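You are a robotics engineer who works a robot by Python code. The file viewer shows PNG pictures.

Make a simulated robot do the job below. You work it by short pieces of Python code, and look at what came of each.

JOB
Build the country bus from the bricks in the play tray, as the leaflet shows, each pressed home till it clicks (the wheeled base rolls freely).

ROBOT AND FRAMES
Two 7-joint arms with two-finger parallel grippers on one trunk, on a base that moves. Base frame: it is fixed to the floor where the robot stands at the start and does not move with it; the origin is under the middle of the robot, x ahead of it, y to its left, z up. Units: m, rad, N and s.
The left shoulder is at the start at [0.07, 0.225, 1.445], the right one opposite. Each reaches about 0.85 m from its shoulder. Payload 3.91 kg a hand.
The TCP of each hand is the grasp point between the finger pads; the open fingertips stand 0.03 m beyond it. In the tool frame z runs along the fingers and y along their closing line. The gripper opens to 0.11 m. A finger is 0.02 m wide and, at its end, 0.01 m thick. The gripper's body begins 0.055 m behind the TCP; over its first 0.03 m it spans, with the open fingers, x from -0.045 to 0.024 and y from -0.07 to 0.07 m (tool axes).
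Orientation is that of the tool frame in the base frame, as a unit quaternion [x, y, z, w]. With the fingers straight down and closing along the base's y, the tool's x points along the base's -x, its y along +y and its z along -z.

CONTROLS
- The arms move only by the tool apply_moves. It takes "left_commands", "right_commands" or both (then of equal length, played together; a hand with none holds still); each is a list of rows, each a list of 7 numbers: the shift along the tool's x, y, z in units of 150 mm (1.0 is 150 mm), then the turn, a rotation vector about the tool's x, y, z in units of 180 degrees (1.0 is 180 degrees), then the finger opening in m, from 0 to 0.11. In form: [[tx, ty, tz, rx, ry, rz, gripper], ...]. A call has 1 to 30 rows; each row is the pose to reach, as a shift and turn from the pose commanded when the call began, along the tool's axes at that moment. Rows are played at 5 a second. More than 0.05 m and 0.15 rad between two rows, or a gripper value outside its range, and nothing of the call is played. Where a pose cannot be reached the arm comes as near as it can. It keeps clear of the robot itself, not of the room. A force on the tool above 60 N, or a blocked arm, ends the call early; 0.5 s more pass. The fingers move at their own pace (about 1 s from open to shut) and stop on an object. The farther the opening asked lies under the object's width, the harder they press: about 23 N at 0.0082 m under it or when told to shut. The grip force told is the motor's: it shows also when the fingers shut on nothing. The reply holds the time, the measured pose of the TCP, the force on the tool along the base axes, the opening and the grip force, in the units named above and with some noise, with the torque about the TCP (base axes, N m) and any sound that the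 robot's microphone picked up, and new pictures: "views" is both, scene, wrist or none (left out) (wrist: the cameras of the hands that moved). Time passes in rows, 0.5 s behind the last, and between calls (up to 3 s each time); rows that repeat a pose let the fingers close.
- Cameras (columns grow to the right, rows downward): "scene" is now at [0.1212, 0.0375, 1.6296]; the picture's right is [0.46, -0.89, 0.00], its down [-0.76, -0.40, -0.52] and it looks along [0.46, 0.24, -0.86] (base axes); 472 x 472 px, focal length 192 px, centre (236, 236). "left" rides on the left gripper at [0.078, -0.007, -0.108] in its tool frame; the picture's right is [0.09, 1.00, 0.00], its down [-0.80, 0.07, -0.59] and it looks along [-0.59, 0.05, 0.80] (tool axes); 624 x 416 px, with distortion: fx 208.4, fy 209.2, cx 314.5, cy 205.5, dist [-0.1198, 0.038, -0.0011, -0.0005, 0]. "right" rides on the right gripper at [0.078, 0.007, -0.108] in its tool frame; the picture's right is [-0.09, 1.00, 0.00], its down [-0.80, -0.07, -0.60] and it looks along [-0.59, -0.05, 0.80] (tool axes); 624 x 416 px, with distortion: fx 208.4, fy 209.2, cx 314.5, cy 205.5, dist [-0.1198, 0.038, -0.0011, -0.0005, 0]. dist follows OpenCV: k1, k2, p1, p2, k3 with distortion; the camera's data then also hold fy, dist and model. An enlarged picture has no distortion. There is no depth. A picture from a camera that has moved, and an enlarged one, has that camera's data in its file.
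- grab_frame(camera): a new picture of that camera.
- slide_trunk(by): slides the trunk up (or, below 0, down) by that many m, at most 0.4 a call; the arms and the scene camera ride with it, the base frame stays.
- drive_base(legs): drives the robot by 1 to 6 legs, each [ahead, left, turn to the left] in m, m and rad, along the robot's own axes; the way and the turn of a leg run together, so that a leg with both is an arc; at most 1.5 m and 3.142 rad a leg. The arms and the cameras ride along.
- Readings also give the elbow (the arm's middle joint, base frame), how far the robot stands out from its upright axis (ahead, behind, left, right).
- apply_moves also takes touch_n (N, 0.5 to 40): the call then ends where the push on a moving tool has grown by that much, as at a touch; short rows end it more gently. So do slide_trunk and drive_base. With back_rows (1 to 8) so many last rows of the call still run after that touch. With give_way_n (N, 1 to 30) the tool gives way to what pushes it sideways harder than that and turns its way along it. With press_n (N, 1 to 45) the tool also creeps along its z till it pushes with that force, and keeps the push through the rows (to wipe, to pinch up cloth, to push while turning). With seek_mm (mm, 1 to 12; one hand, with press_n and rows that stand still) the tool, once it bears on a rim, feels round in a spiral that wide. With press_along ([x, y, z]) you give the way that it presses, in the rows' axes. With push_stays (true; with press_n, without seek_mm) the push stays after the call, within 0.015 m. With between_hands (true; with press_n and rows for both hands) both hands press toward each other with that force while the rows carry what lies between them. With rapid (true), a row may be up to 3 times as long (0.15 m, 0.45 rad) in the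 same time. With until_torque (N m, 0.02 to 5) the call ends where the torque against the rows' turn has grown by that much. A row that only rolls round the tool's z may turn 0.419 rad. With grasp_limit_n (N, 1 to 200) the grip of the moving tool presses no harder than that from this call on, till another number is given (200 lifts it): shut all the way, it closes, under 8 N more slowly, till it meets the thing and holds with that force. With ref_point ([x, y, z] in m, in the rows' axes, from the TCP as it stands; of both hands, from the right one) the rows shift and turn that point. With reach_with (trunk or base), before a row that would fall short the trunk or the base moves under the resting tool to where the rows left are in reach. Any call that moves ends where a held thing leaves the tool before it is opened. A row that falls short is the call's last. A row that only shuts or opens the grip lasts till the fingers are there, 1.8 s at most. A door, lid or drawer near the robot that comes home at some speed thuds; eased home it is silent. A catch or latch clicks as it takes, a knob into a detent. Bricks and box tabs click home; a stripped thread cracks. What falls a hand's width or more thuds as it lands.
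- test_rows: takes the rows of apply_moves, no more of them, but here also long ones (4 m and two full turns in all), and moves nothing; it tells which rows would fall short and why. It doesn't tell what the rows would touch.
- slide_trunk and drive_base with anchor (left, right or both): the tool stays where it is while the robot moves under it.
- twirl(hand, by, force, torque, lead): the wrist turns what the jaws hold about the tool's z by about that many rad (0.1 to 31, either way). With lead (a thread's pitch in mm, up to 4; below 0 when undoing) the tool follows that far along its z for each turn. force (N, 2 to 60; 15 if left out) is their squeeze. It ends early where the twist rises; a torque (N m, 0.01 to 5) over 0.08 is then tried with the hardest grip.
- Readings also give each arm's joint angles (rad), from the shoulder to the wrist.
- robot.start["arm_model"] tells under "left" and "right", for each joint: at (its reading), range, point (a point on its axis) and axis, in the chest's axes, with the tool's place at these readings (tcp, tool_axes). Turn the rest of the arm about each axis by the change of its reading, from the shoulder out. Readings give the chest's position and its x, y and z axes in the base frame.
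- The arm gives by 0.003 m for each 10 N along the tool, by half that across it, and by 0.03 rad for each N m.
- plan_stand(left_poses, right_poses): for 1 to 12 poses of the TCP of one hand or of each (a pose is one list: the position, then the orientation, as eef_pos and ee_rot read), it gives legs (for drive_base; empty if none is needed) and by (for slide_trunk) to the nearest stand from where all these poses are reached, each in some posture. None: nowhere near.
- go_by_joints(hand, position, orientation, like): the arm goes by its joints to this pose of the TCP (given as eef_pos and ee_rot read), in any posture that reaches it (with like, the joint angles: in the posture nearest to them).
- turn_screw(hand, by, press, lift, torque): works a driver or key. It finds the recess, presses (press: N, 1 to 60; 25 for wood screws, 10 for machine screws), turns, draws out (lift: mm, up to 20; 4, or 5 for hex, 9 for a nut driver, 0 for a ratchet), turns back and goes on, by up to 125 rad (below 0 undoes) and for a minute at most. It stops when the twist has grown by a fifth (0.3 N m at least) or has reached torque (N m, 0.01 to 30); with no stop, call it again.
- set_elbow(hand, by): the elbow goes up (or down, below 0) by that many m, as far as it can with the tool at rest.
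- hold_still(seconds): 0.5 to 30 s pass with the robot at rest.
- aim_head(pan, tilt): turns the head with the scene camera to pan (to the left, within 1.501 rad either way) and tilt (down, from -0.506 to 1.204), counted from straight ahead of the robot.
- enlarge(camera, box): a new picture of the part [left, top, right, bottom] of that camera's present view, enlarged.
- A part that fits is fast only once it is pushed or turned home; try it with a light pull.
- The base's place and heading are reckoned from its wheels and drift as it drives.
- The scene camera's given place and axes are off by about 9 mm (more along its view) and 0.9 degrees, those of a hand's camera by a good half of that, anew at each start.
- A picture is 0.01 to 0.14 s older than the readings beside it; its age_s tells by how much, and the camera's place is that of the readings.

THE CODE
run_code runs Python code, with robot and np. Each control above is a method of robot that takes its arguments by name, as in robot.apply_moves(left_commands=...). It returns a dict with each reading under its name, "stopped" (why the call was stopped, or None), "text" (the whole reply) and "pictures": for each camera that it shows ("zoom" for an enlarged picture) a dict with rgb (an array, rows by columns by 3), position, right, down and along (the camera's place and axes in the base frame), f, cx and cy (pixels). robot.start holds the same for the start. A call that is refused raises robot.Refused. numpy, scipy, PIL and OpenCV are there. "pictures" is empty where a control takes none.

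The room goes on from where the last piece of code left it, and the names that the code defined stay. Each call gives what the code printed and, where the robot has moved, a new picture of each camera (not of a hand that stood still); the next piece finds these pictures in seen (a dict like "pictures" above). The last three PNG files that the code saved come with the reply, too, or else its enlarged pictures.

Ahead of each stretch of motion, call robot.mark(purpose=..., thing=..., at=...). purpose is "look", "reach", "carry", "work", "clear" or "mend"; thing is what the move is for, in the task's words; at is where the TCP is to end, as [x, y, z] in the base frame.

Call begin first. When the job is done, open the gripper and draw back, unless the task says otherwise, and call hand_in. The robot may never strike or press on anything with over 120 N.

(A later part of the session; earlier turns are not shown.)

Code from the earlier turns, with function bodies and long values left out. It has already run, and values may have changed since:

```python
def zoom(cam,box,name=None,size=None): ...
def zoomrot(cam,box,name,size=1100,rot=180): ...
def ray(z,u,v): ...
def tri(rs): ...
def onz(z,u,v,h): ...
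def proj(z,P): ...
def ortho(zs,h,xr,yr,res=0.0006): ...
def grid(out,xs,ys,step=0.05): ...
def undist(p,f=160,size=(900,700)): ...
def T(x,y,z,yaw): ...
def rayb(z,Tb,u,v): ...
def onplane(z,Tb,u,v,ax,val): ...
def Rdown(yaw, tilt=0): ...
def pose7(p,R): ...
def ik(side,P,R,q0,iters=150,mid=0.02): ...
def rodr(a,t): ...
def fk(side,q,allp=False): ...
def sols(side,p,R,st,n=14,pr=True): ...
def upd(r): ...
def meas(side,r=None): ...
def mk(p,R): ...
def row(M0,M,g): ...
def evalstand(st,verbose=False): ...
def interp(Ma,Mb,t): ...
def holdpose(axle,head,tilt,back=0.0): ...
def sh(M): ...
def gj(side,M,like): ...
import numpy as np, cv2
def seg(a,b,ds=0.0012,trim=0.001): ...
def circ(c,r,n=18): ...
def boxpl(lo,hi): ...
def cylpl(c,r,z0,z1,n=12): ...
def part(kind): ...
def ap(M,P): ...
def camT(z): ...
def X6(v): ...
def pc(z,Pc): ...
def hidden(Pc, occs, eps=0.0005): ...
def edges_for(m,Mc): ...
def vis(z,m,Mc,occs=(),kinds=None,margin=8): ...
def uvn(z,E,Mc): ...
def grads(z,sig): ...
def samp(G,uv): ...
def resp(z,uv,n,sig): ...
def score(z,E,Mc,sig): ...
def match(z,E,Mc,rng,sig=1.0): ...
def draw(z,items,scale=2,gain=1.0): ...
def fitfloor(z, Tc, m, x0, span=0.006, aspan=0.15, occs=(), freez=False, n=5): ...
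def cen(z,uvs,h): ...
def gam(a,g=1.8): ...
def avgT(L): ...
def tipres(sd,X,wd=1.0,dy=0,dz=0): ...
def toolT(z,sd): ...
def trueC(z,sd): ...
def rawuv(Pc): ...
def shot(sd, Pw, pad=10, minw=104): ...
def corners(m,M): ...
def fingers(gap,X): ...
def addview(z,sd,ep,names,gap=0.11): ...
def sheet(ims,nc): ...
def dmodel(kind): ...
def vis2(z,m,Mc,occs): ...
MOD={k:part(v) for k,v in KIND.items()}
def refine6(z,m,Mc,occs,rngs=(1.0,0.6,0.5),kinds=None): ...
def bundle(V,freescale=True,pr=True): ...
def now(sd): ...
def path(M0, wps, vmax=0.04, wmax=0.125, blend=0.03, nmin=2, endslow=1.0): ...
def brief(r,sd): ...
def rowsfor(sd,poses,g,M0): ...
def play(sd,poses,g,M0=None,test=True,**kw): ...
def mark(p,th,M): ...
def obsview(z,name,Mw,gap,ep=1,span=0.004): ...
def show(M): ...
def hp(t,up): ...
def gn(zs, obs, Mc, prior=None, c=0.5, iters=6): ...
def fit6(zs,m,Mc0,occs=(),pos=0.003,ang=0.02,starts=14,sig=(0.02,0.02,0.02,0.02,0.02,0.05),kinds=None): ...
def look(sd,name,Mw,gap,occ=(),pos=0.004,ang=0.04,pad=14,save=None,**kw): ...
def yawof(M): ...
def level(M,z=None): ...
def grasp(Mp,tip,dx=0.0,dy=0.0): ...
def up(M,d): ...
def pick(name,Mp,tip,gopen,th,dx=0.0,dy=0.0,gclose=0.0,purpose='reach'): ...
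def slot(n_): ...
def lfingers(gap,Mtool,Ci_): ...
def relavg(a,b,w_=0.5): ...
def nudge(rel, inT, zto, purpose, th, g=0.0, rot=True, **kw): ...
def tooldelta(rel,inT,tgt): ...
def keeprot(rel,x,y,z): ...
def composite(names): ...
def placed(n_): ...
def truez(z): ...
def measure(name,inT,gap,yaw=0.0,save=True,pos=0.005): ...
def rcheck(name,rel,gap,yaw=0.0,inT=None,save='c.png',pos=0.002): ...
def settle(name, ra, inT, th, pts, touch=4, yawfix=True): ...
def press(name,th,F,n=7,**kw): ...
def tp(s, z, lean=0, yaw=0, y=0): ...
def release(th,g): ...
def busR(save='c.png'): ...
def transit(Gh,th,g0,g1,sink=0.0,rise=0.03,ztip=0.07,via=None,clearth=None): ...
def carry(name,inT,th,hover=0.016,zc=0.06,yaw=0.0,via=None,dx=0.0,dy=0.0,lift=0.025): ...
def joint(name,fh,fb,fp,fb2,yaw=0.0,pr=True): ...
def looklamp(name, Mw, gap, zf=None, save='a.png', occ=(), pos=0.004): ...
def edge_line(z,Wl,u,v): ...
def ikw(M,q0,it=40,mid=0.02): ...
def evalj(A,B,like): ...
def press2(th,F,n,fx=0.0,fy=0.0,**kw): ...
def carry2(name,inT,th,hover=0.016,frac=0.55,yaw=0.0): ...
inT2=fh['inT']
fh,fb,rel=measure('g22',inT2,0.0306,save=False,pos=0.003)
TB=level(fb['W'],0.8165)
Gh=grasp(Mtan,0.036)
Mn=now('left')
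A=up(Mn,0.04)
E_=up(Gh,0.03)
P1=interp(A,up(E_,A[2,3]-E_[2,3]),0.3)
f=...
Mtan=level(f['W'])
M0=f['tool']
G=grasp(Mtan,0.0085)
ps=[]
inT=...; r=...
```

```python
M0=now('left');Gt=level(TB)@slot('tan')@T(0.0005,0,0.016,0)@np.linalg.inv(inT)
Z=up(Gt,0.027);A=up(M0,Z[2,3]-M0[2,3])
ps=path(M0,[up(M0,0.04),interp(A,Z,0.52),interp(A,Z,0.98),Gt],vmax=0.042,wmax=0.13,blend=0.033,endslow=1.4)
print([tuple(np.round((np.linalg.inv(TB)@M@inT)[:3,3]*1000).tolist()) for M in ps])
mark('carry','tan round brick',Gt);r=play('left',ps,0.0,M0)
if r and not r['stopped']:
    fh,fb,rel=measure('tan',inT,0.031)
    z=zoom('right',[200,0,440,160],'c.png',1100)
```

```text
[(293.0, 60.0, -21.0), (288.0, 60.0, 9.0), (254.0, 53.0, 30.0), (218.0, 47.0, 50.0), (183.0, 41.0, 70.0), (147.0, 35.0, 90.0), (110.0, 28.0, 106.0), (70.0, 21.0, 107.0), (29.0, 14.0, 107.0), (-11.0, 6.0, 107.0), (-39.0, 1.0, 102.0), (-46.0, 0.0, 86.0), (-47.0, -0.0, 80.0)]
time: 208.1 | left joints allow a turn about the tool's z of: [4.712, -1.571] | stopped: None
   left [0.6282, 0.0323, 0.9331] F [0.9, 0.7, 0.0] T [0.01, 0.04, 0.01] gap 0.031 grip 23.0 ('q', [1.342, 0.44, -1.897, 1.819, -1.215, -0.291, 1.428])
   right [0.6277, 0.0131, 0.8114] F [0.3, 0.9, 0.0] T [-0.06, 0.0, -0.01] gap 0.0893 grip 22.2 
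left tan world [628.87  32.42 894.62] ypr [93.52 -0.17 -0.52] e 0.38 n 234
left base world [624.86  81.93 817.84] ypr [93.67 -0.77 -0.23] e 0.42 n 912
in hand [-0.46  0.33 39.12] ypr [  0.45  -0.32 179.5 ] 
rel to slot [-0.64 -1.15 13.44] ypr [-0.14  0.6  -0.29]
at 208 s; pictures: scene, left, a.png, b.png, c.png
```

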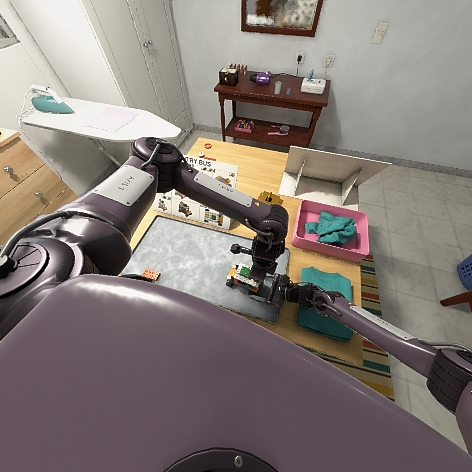

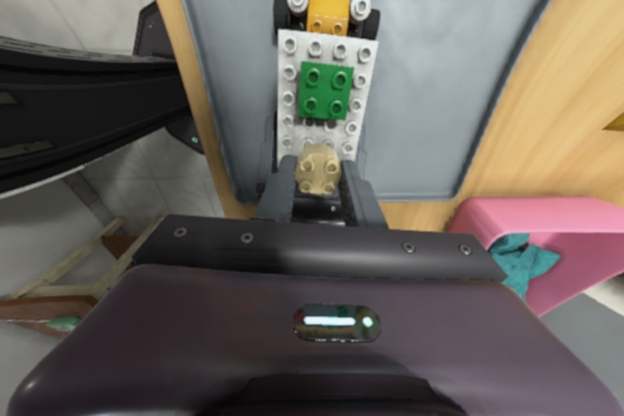

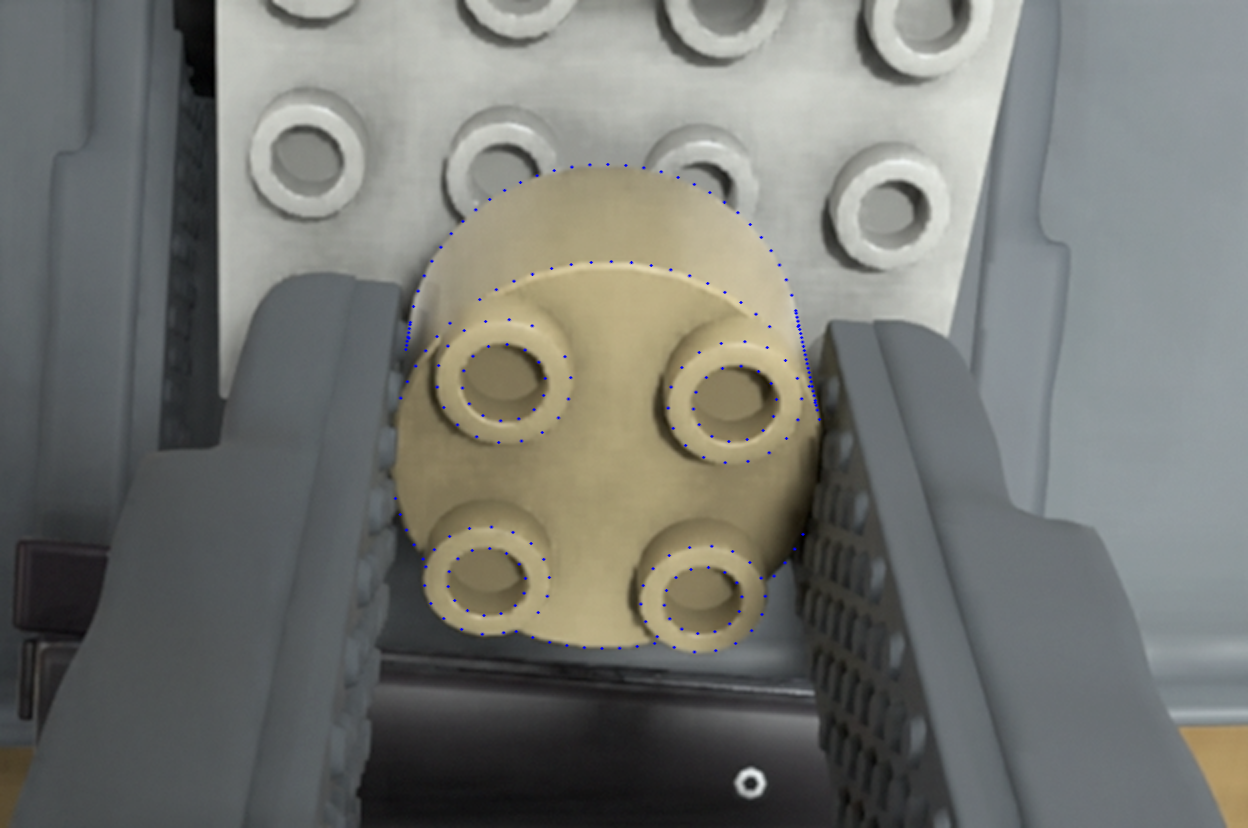

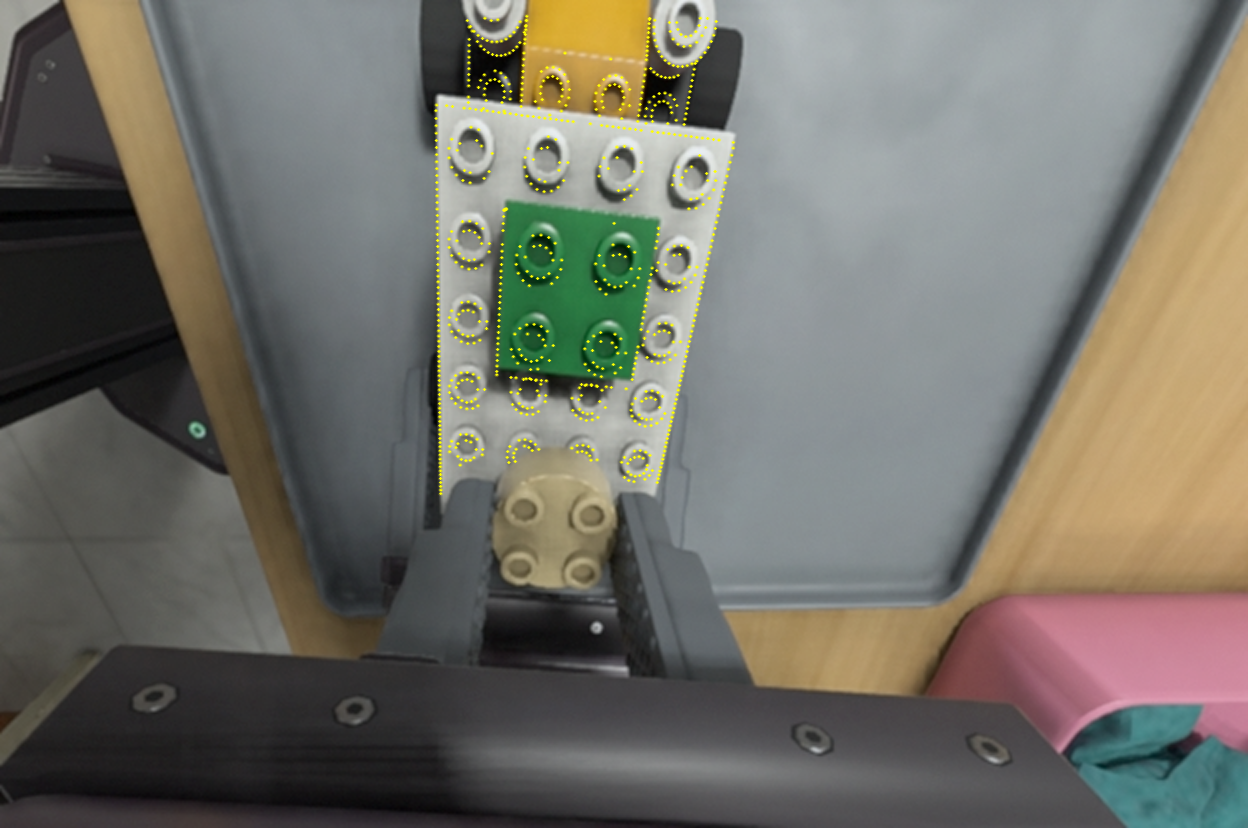

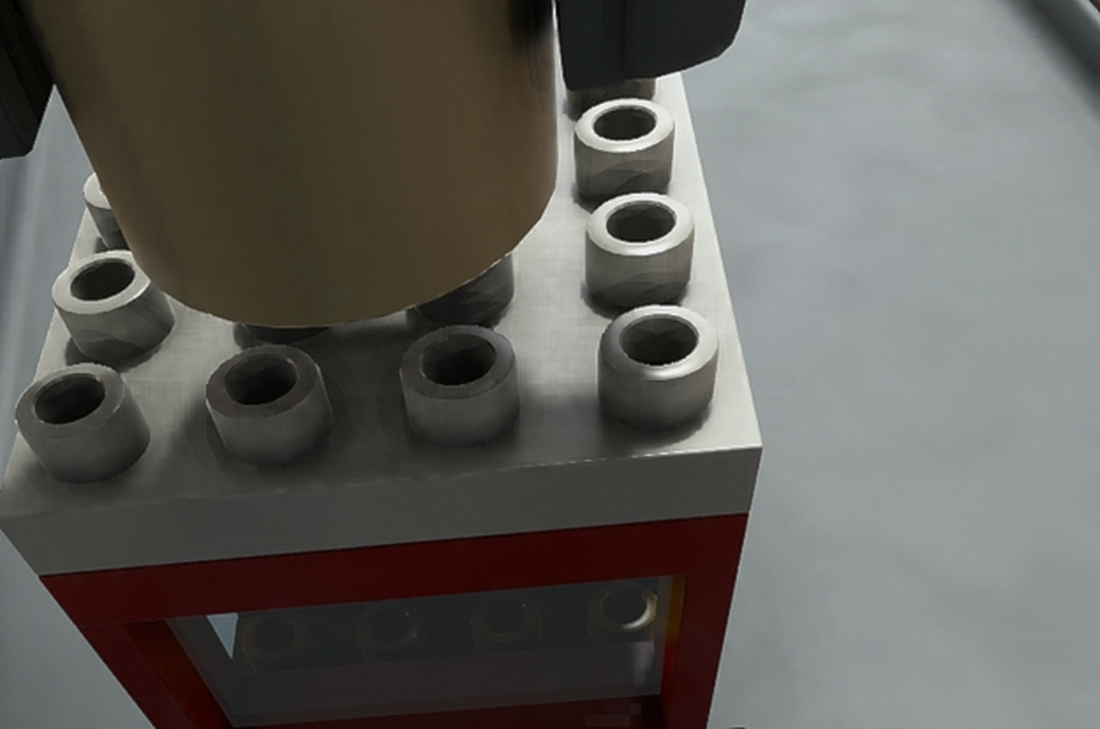

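```python
def roofmodel():
    p=MOD['plate'];g=MOD['g22'];S_=np.linalg.inv(slot('plate'))@slot('g22');m=dict(p)
    occ=list(p['occ'])
    for pl in g['occ']:
        pl=pl.copy();pl[:,3]+=pl[:,:3]@S_[:3,3];occ.append(pl)
    m.update(E=np.vstack([p['E'],np.c_[ap(S_,g['E'][:,:3]),g['E'][:,3:]]]),K=np.concatenate([p['K'],g['K']]),occ=occ,h=S_[2,3]+g['h']);return m
MOD['roof']=roofmodel()
def mtan(inT,save=True):
    Mt=now('left')
    fh=look('left','tan',Mt@inT,0.031,pos=0.0008,ang=0.01,starts=6,sig=(0.002,0.002,0.002,0.01,0.01,0.02),save='a.png' if save else None)
    fr=look('left','roof',TB@slot('plate'),0.031,[('tan',fh['W'])],pos=0.004,ang=0.01,starts=24,pad=5,save='b.png' if save else None)
    rel=np.linalg.inv(fr['Mc']@np.linalg.inv(slot('plate'))@slot('tan'))@fh['Mc'];print('in hand',show(fh['inT']),'rel',show(rel));return fh,fr,rel
fh,fr,rel=mtan(inT)
```

```text
left tan world [628.86  32.43 894.64] ypr [93.51 -0.17 -0.47] e 0.37 n 235
left roof world [625.67  66.67 874.67] ypr [93.67 -0.13 -0.14] e 0.3 n 917
in hand [-0.45  0.31 39.1 ] ypr [  0.46  -0.32 179.55] rel [-2.33 -1.04 13.65] ypr [-0.16 -0.04 -0.33]
at 208 s; pictures: a.png, b.png
```

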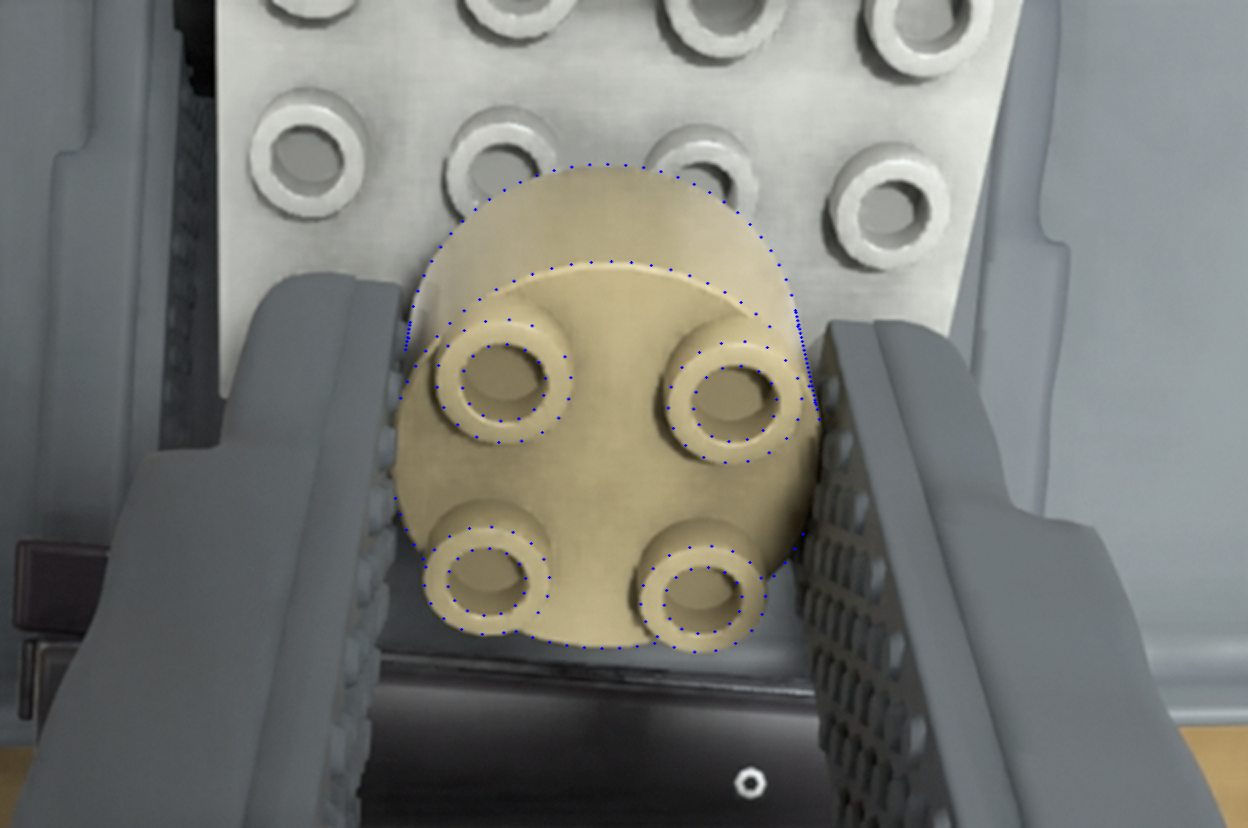

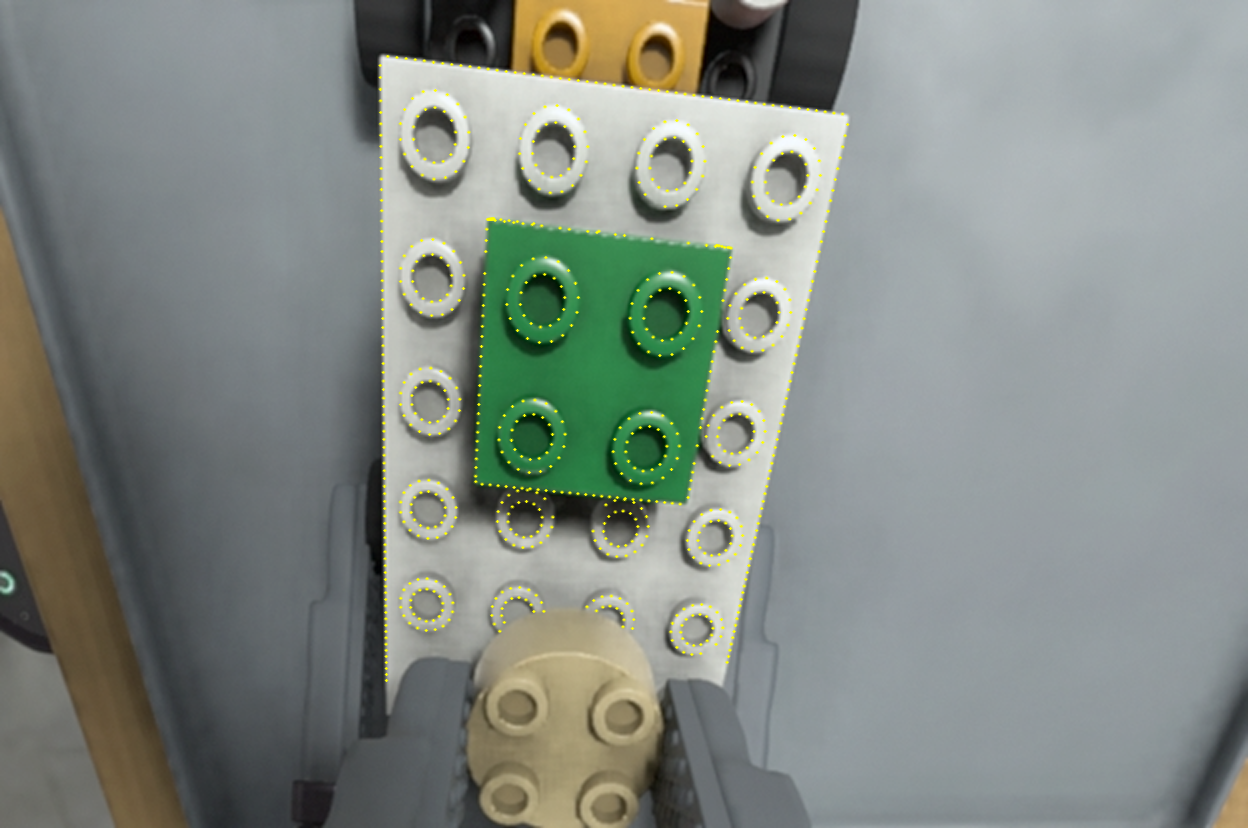

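```python
ra=rel;inT2=fh['inT'];TB=level(fr['W']@np.linalg.inv(slot('plate')),0.8165)
r=settle('tan',ra,inT2,'tan round brick',[(0.0003,0.0002,0.010),(0.0005,0.0003,0.007),(0.0005,0.0002,0.005),(0.0005,0.0002,0.003),(0.0005,0.0001,0.001),(0.0005,0.0001,-0.002)],touch=3.5)
fh,fr,rel=mtan(inT2)
z=zoom('right',[200,0,440,160],'c.png',1100)
```

```text
time: 209.8 | left joints allow a turn about the tool's z of: [4.712, -1.571] | stopped in row 6 (left hand): the force on the tool changed by as much as was asked; the commanded pose now lies on the row's line, as far along as the tool got | stopped: stopped in row 6 (left hand): the force on the tool changed by as much as was asked; the commanded pose now lies on the row's line, as far along as the tool got
   left [0.6257, 0.037, 0.9235] F [0.1, 0.0, 0.6] T [0.03, 0.01, -0.03] gap 0.031 grip 23.0 ('q', [1.323, 0.447, -1.906, 1.803, -1.197, -0.298, 1.408])
   right [0.6275, 0.0132, 0.811] F [-0.7, -0.2, 0.2] T [-0.05, -0.01, 0.01] gap 0.0893 grip 21.9 
left tan world [625.74  35.26 885.39] ypr [93.8   0.02  0.08] e 0.34 n 234
left roof world [624.46  65.63 874.92] ypr [93.82 -0.26 -0.08] e 0.28 n 813
in hand [-0.59  0.27 39.17] ypr [  0.48  -0.44 179.51] rel [1.67 0.73 4.2 ] ypr [-0.02  0.28  0.16]
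at 210 s; pictures: scene, left, a.png, b.png, c.png
```

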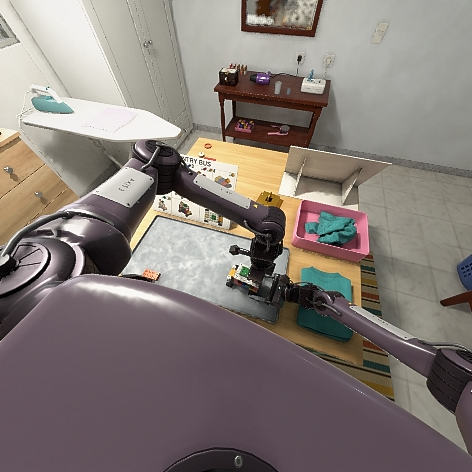

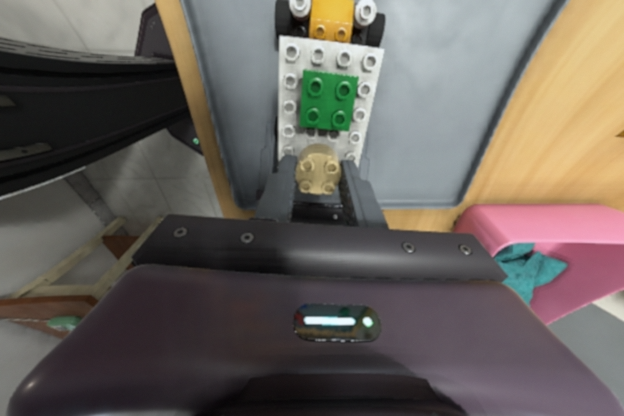

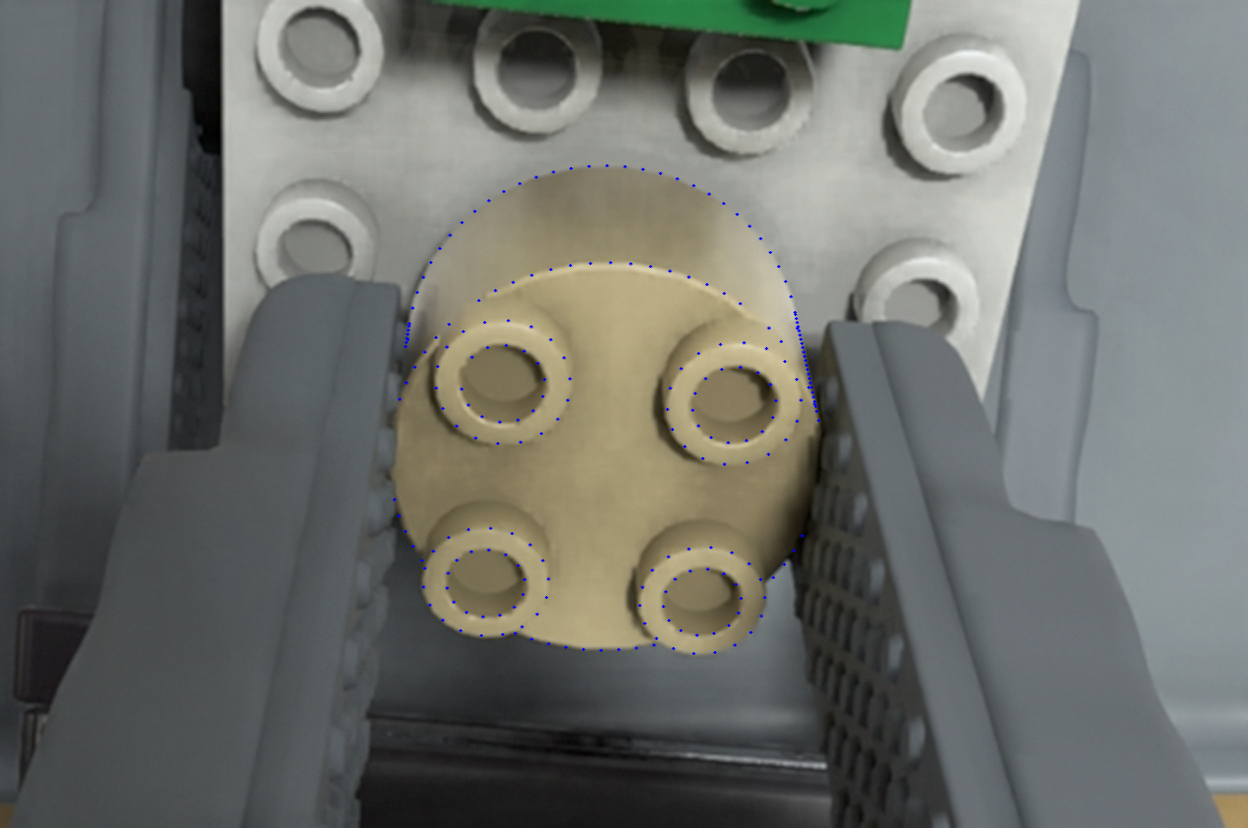

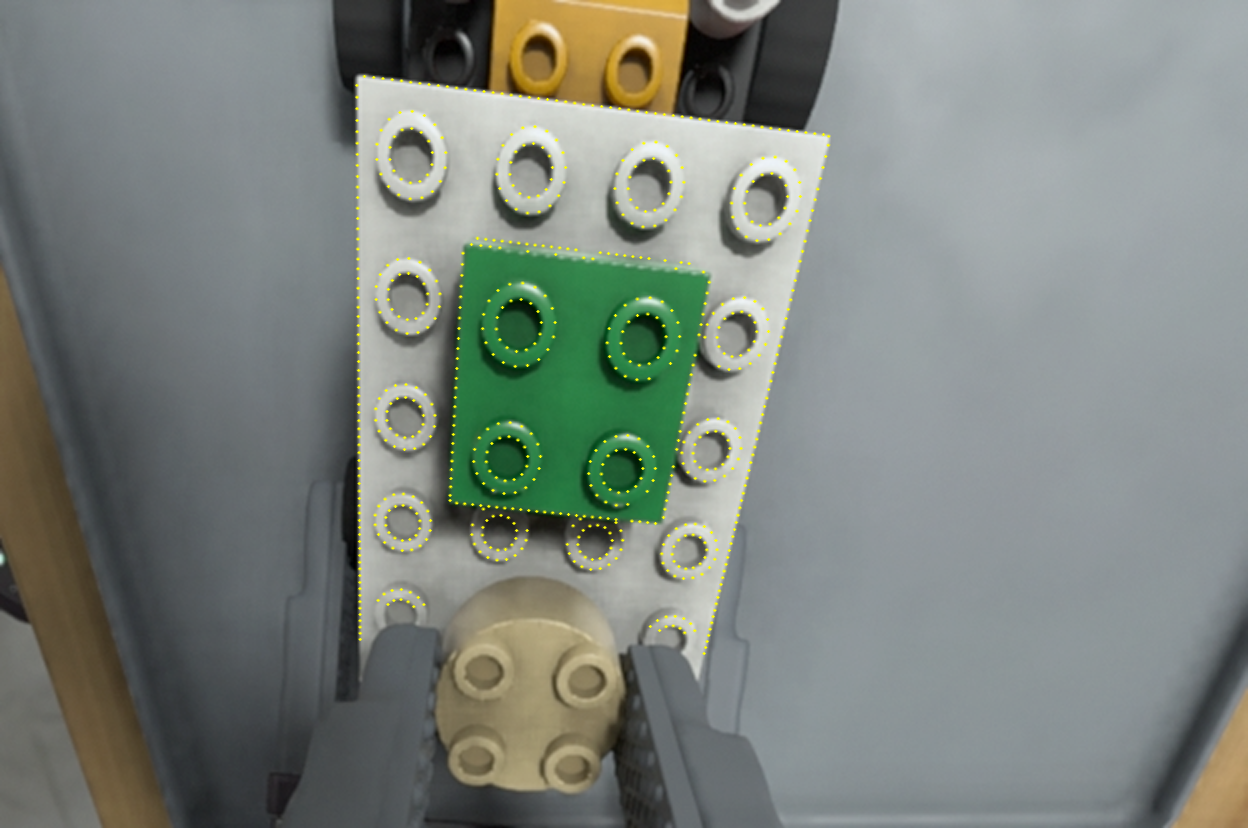

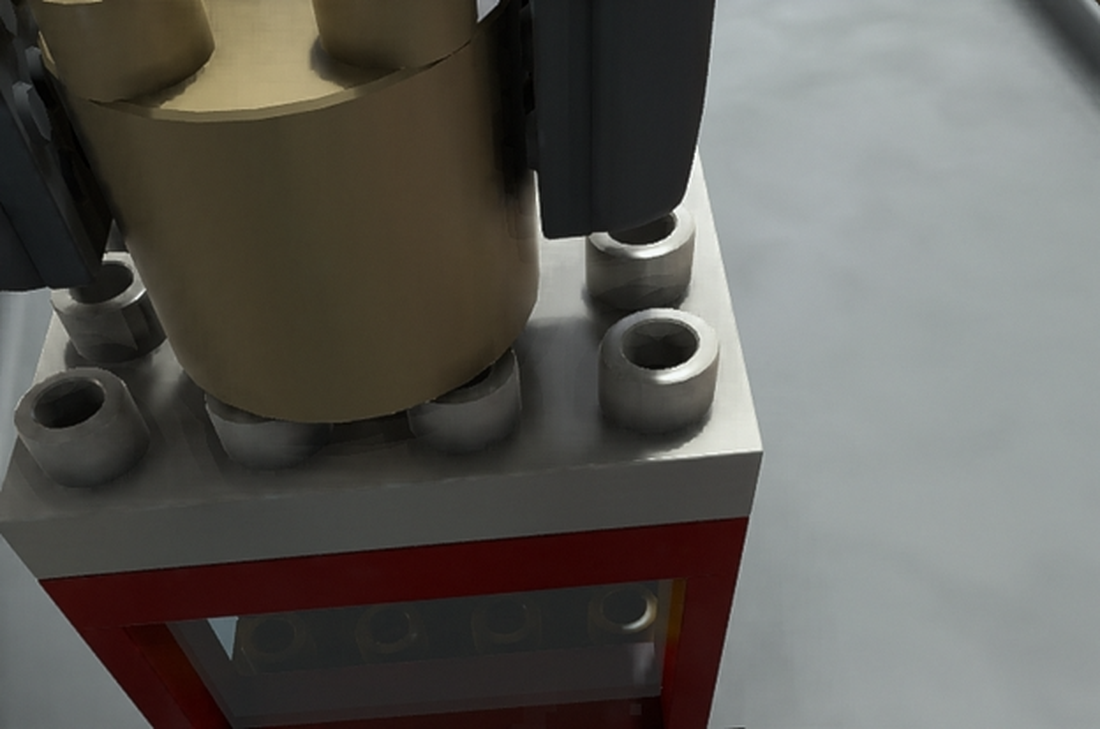

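```python
ra=rel;inT2=fh['inT']
r=settle('tan',ra,inT2,'tan round brick',[(0.0003,0.0001,0.0047),(0.0002,0.0001,0.0035),(0.0002,0.0001,0.0015),(0.0002,0.0001,-0.0015)],touch=3.5)
fh,fr,rel=mtan(inT2,save=False)
z=zoom('right',[200,0,440,160],'c.png',1100)
```

```text
time: 211.2 | left joints allow a turn about the tool's z of: [4.712, -1.571] | stopped in row 4 (left hand): the force on the tool changed by as much as was asked; the commanded pose now lies on the row's line, as far along as the tool got | stopped: stopped in row 4 (left hand): the force on the tool changed by as much as was asked; the commanded pose now lies on the row's line, as far along as the tool got
   left [0.6251, 0.0339, 0.9222] F [1.4, 0.0, -1.6] T [-0.02, -0.05, 0.0] gap 0.031 grip 22.9 ('q', [1.319, 0.44, -1.904, 1.796, -1.199, -0.302, 1.41])
   right [0.6276, 0.0133, 0.8116] F [-0.1, 0.3, -1.4] T [-0.02, -0.07, -0.01] gap 0.0893 grip 22.3 
left tan world [626.93  34.67 884.33] ypr [93.78 -0.01 -0.16] e 0.36 n 236
left roof world [624.81  66.77 875.37] ypr [93.77  0.16 -0.17] e 0.26 n 815
in hand [-0.6   0.28 39.15] ypr [  0.47  -0.48 179.49] rel [-0.19 -0.03  2.47] ypr [ 0.01 -0.18  0.01]
at 211 s; pictures: scene, c.png
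```

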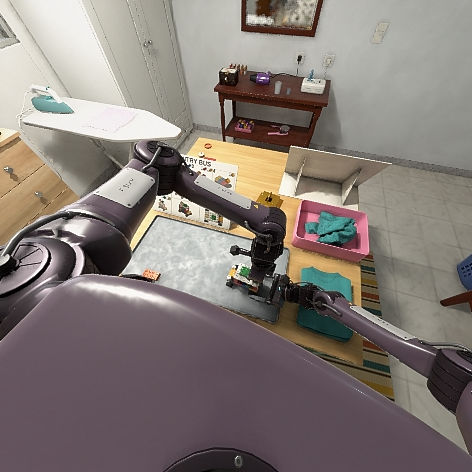

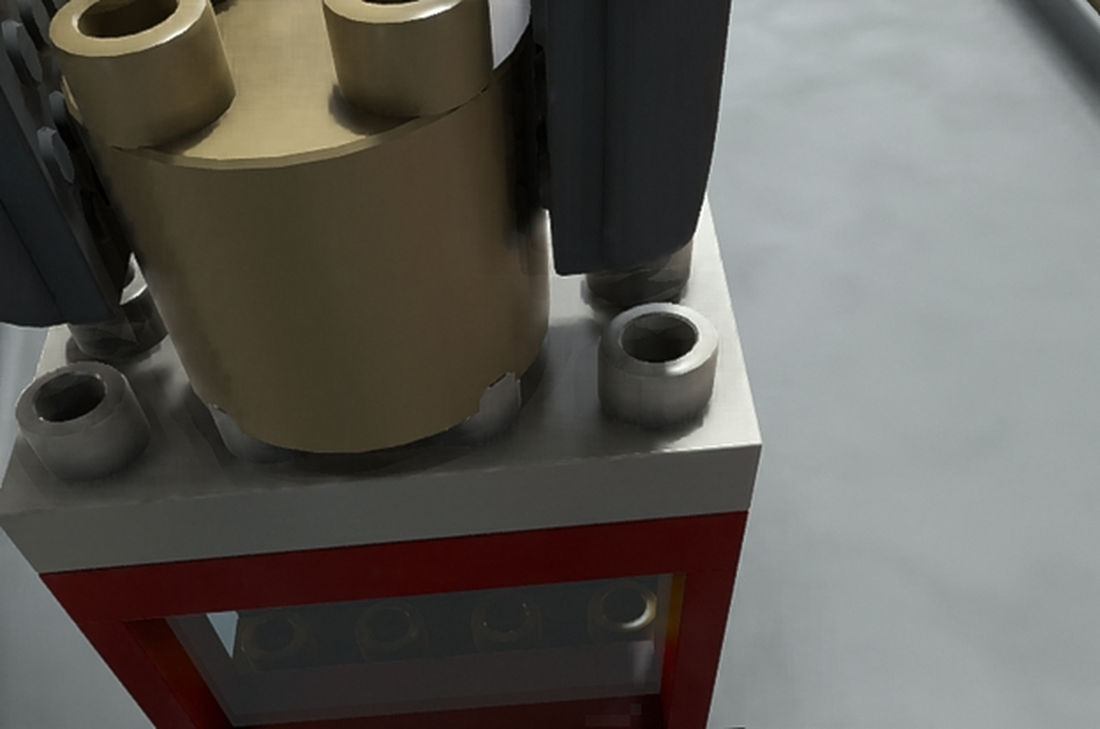

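```python
r=press2('tan round brick',21,7,fx=0.0015,fy=-0.0003)
fh,fr,rel=mtan(inT2,save=False)
z=zoom('right',[200,0,440,160],'c.png',1100)
```

```text
time: 213.0 | left joints allow a turn about the tool's z of: [4.712, -1.571] | heard: click | stopped: None
   left [0.6255, 0.034, 0.9193] F [-1.4, -0.2, 21.1] T [0.04, -0.01, 0.02] gap 0.031 grip 23.4 ('q', [1.311, 0.438, -1.906, 1.784, -1.19, -0.305, 1.396])
   right [0.6274, 0.0128, 0.811] F [1.8, 0.2, 0.1] T [-0.07, 0.02, 0.0] gap 0.0893 grip 21.5 
left tan world [626.95  33.04 880.95] ypr [93.74  0.1  -0.25] e 0.38 n 237
left roof world [624.85  65.05 874.74] ypr [93.72 -0.21 -0.15] e 0.28 n 804
in hand [-0.5   0.3  39.08] ypr [  0.42  -0.5  179.51] rel [-0.06 -0.04 -0.07] ypr [ 0.02  0.31 -0.1 ]
at 213 s; pictures: scene, left, c.png
```

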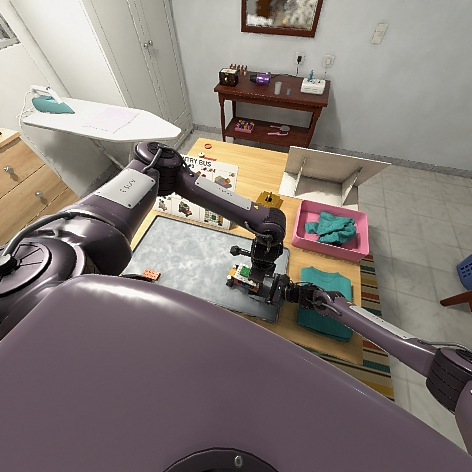

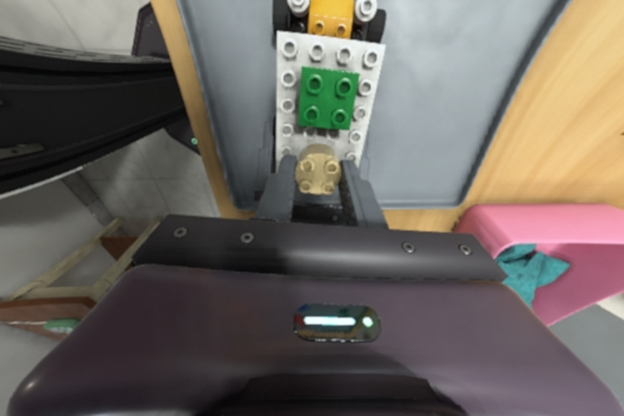

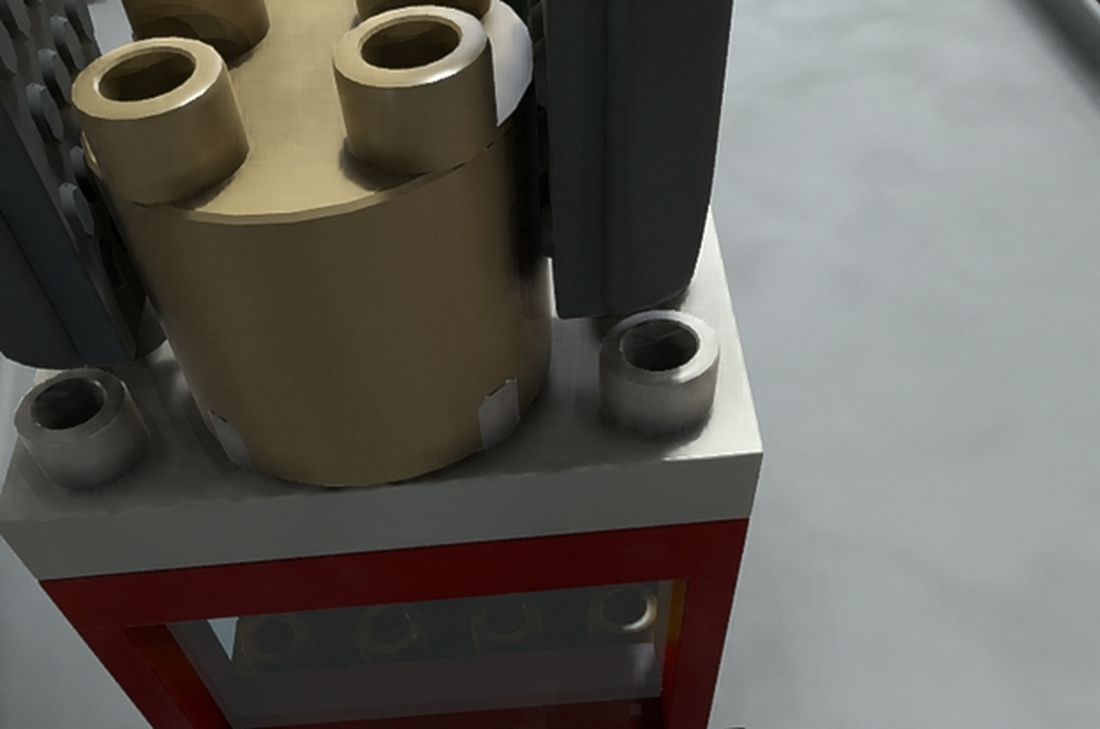

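```python
placed('tan')
r=release('tan round brick',0.043)
Mn=now('left');M0=up(Mn,-0.007)
E_=mk([0.56,0.24,1.02],Mn[:3,:3])
ps=path(Mn,[up(Mn,0.055),E_],vmax=0.042,blend=0.03,endslow=1.2)
mark('clear','country bus',E_)
r=play('left',ps,[0.043 if i<3 else 0.08 for i in range(len(ps))],M0)
z=zoom('scene',[220,252,272,304],'a.png',1000)
p=robot.grab_frame(camera='right')['pictures']['right']
z=zoom('right',[130,0,480,233],'b.png',1248)
```

```text
time: 215.4 | left joints allow a turn about the tool's z of: [4.712, -1.571] | stopped: None
   left [0.6242, 0.0344, 0.9197] F [-0.5, -0.7, 0.0] T [0.0, -0.02, 0.0] gap 0.0436 grip 0.1 ('q', [1.311, 0.436, -1.904, 1.789, -1.201, -0.309, 1.405])
   right [0.6276, 0.0132, 0.8114] F [0.6, 0.2, 0.0] T [-0.02, -0.02, -0.02] gap 0.0893 grip 21.6 
time: 218.2 | left joints allow a turn about the tool's z of: [4.014, -1.92] | stopped: None
   left [0.5603, 0.2404, 1.0158] F [0.7, 0.6, -0.7] T [-0.01, 0.05, -0.01] gap 0.0804 grip 0.1 ('q', [1.662, 1.314, -2.053, 2.332, -1.279, -0.244, 1.047])
   right [0.6268, 0.0135, 0.8103] F [0.1, 0.2, -0.5] T [-0.01, -0.02, -0.02] gap 0.0893 grip 22.2
at 218 s; pictures: scene, left, a.png, b.png
```

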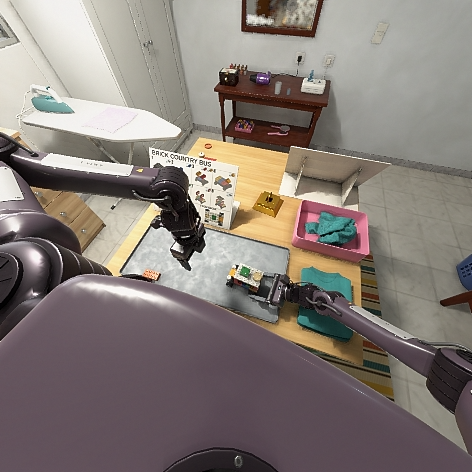

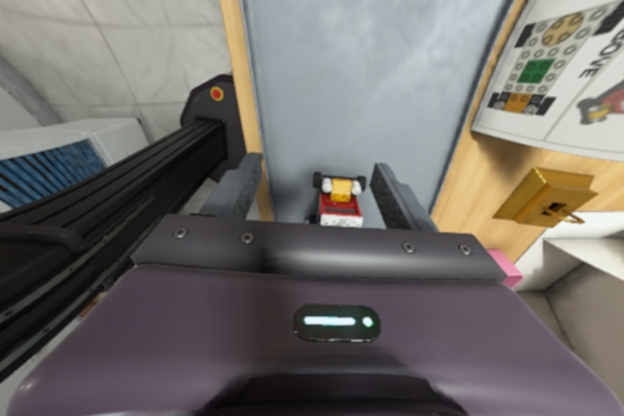

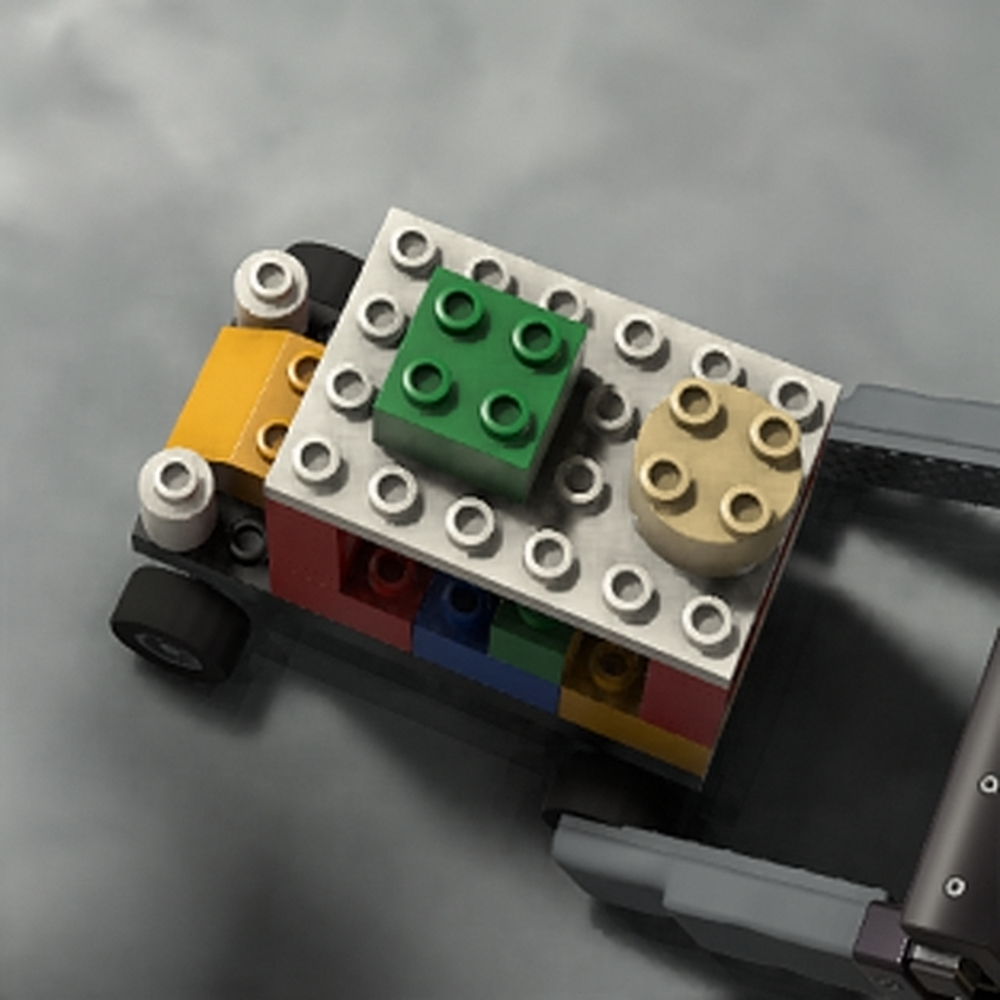

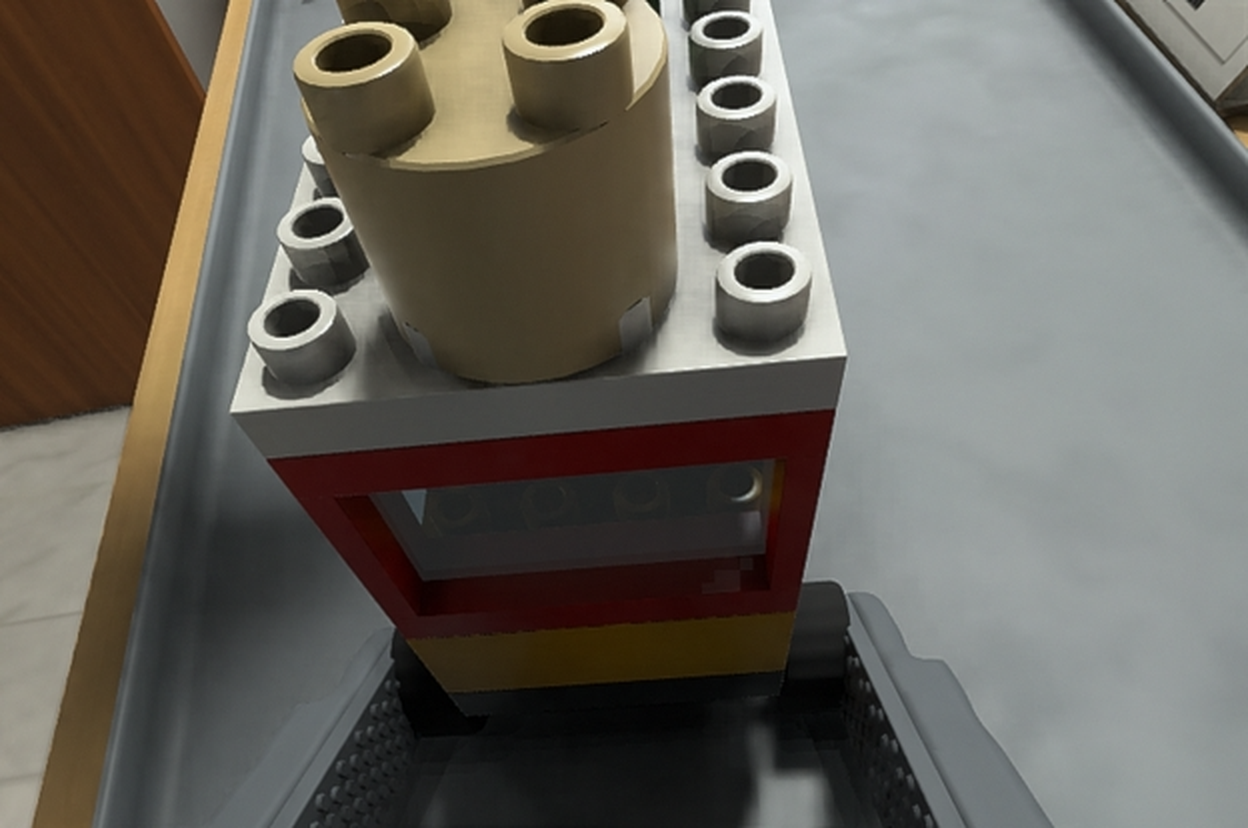

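```python
z=zoom('left',[288,164,392,233],'a.png',1248)
z=zoom('scene',[172,196,200,224],'b.png',900)
z=zoom('scene',[192,180,230,218],'c.png',900)
Mr=now('right');print(show(Mr),Mr[:3,2])
```

```text
[626.68  14.71 810.26] ypr [ 94.04 -59.98 179.94] [-0.0599  0.8638 -0.5003]
at 218 s; pictures: a.png, b.png, c.png
```

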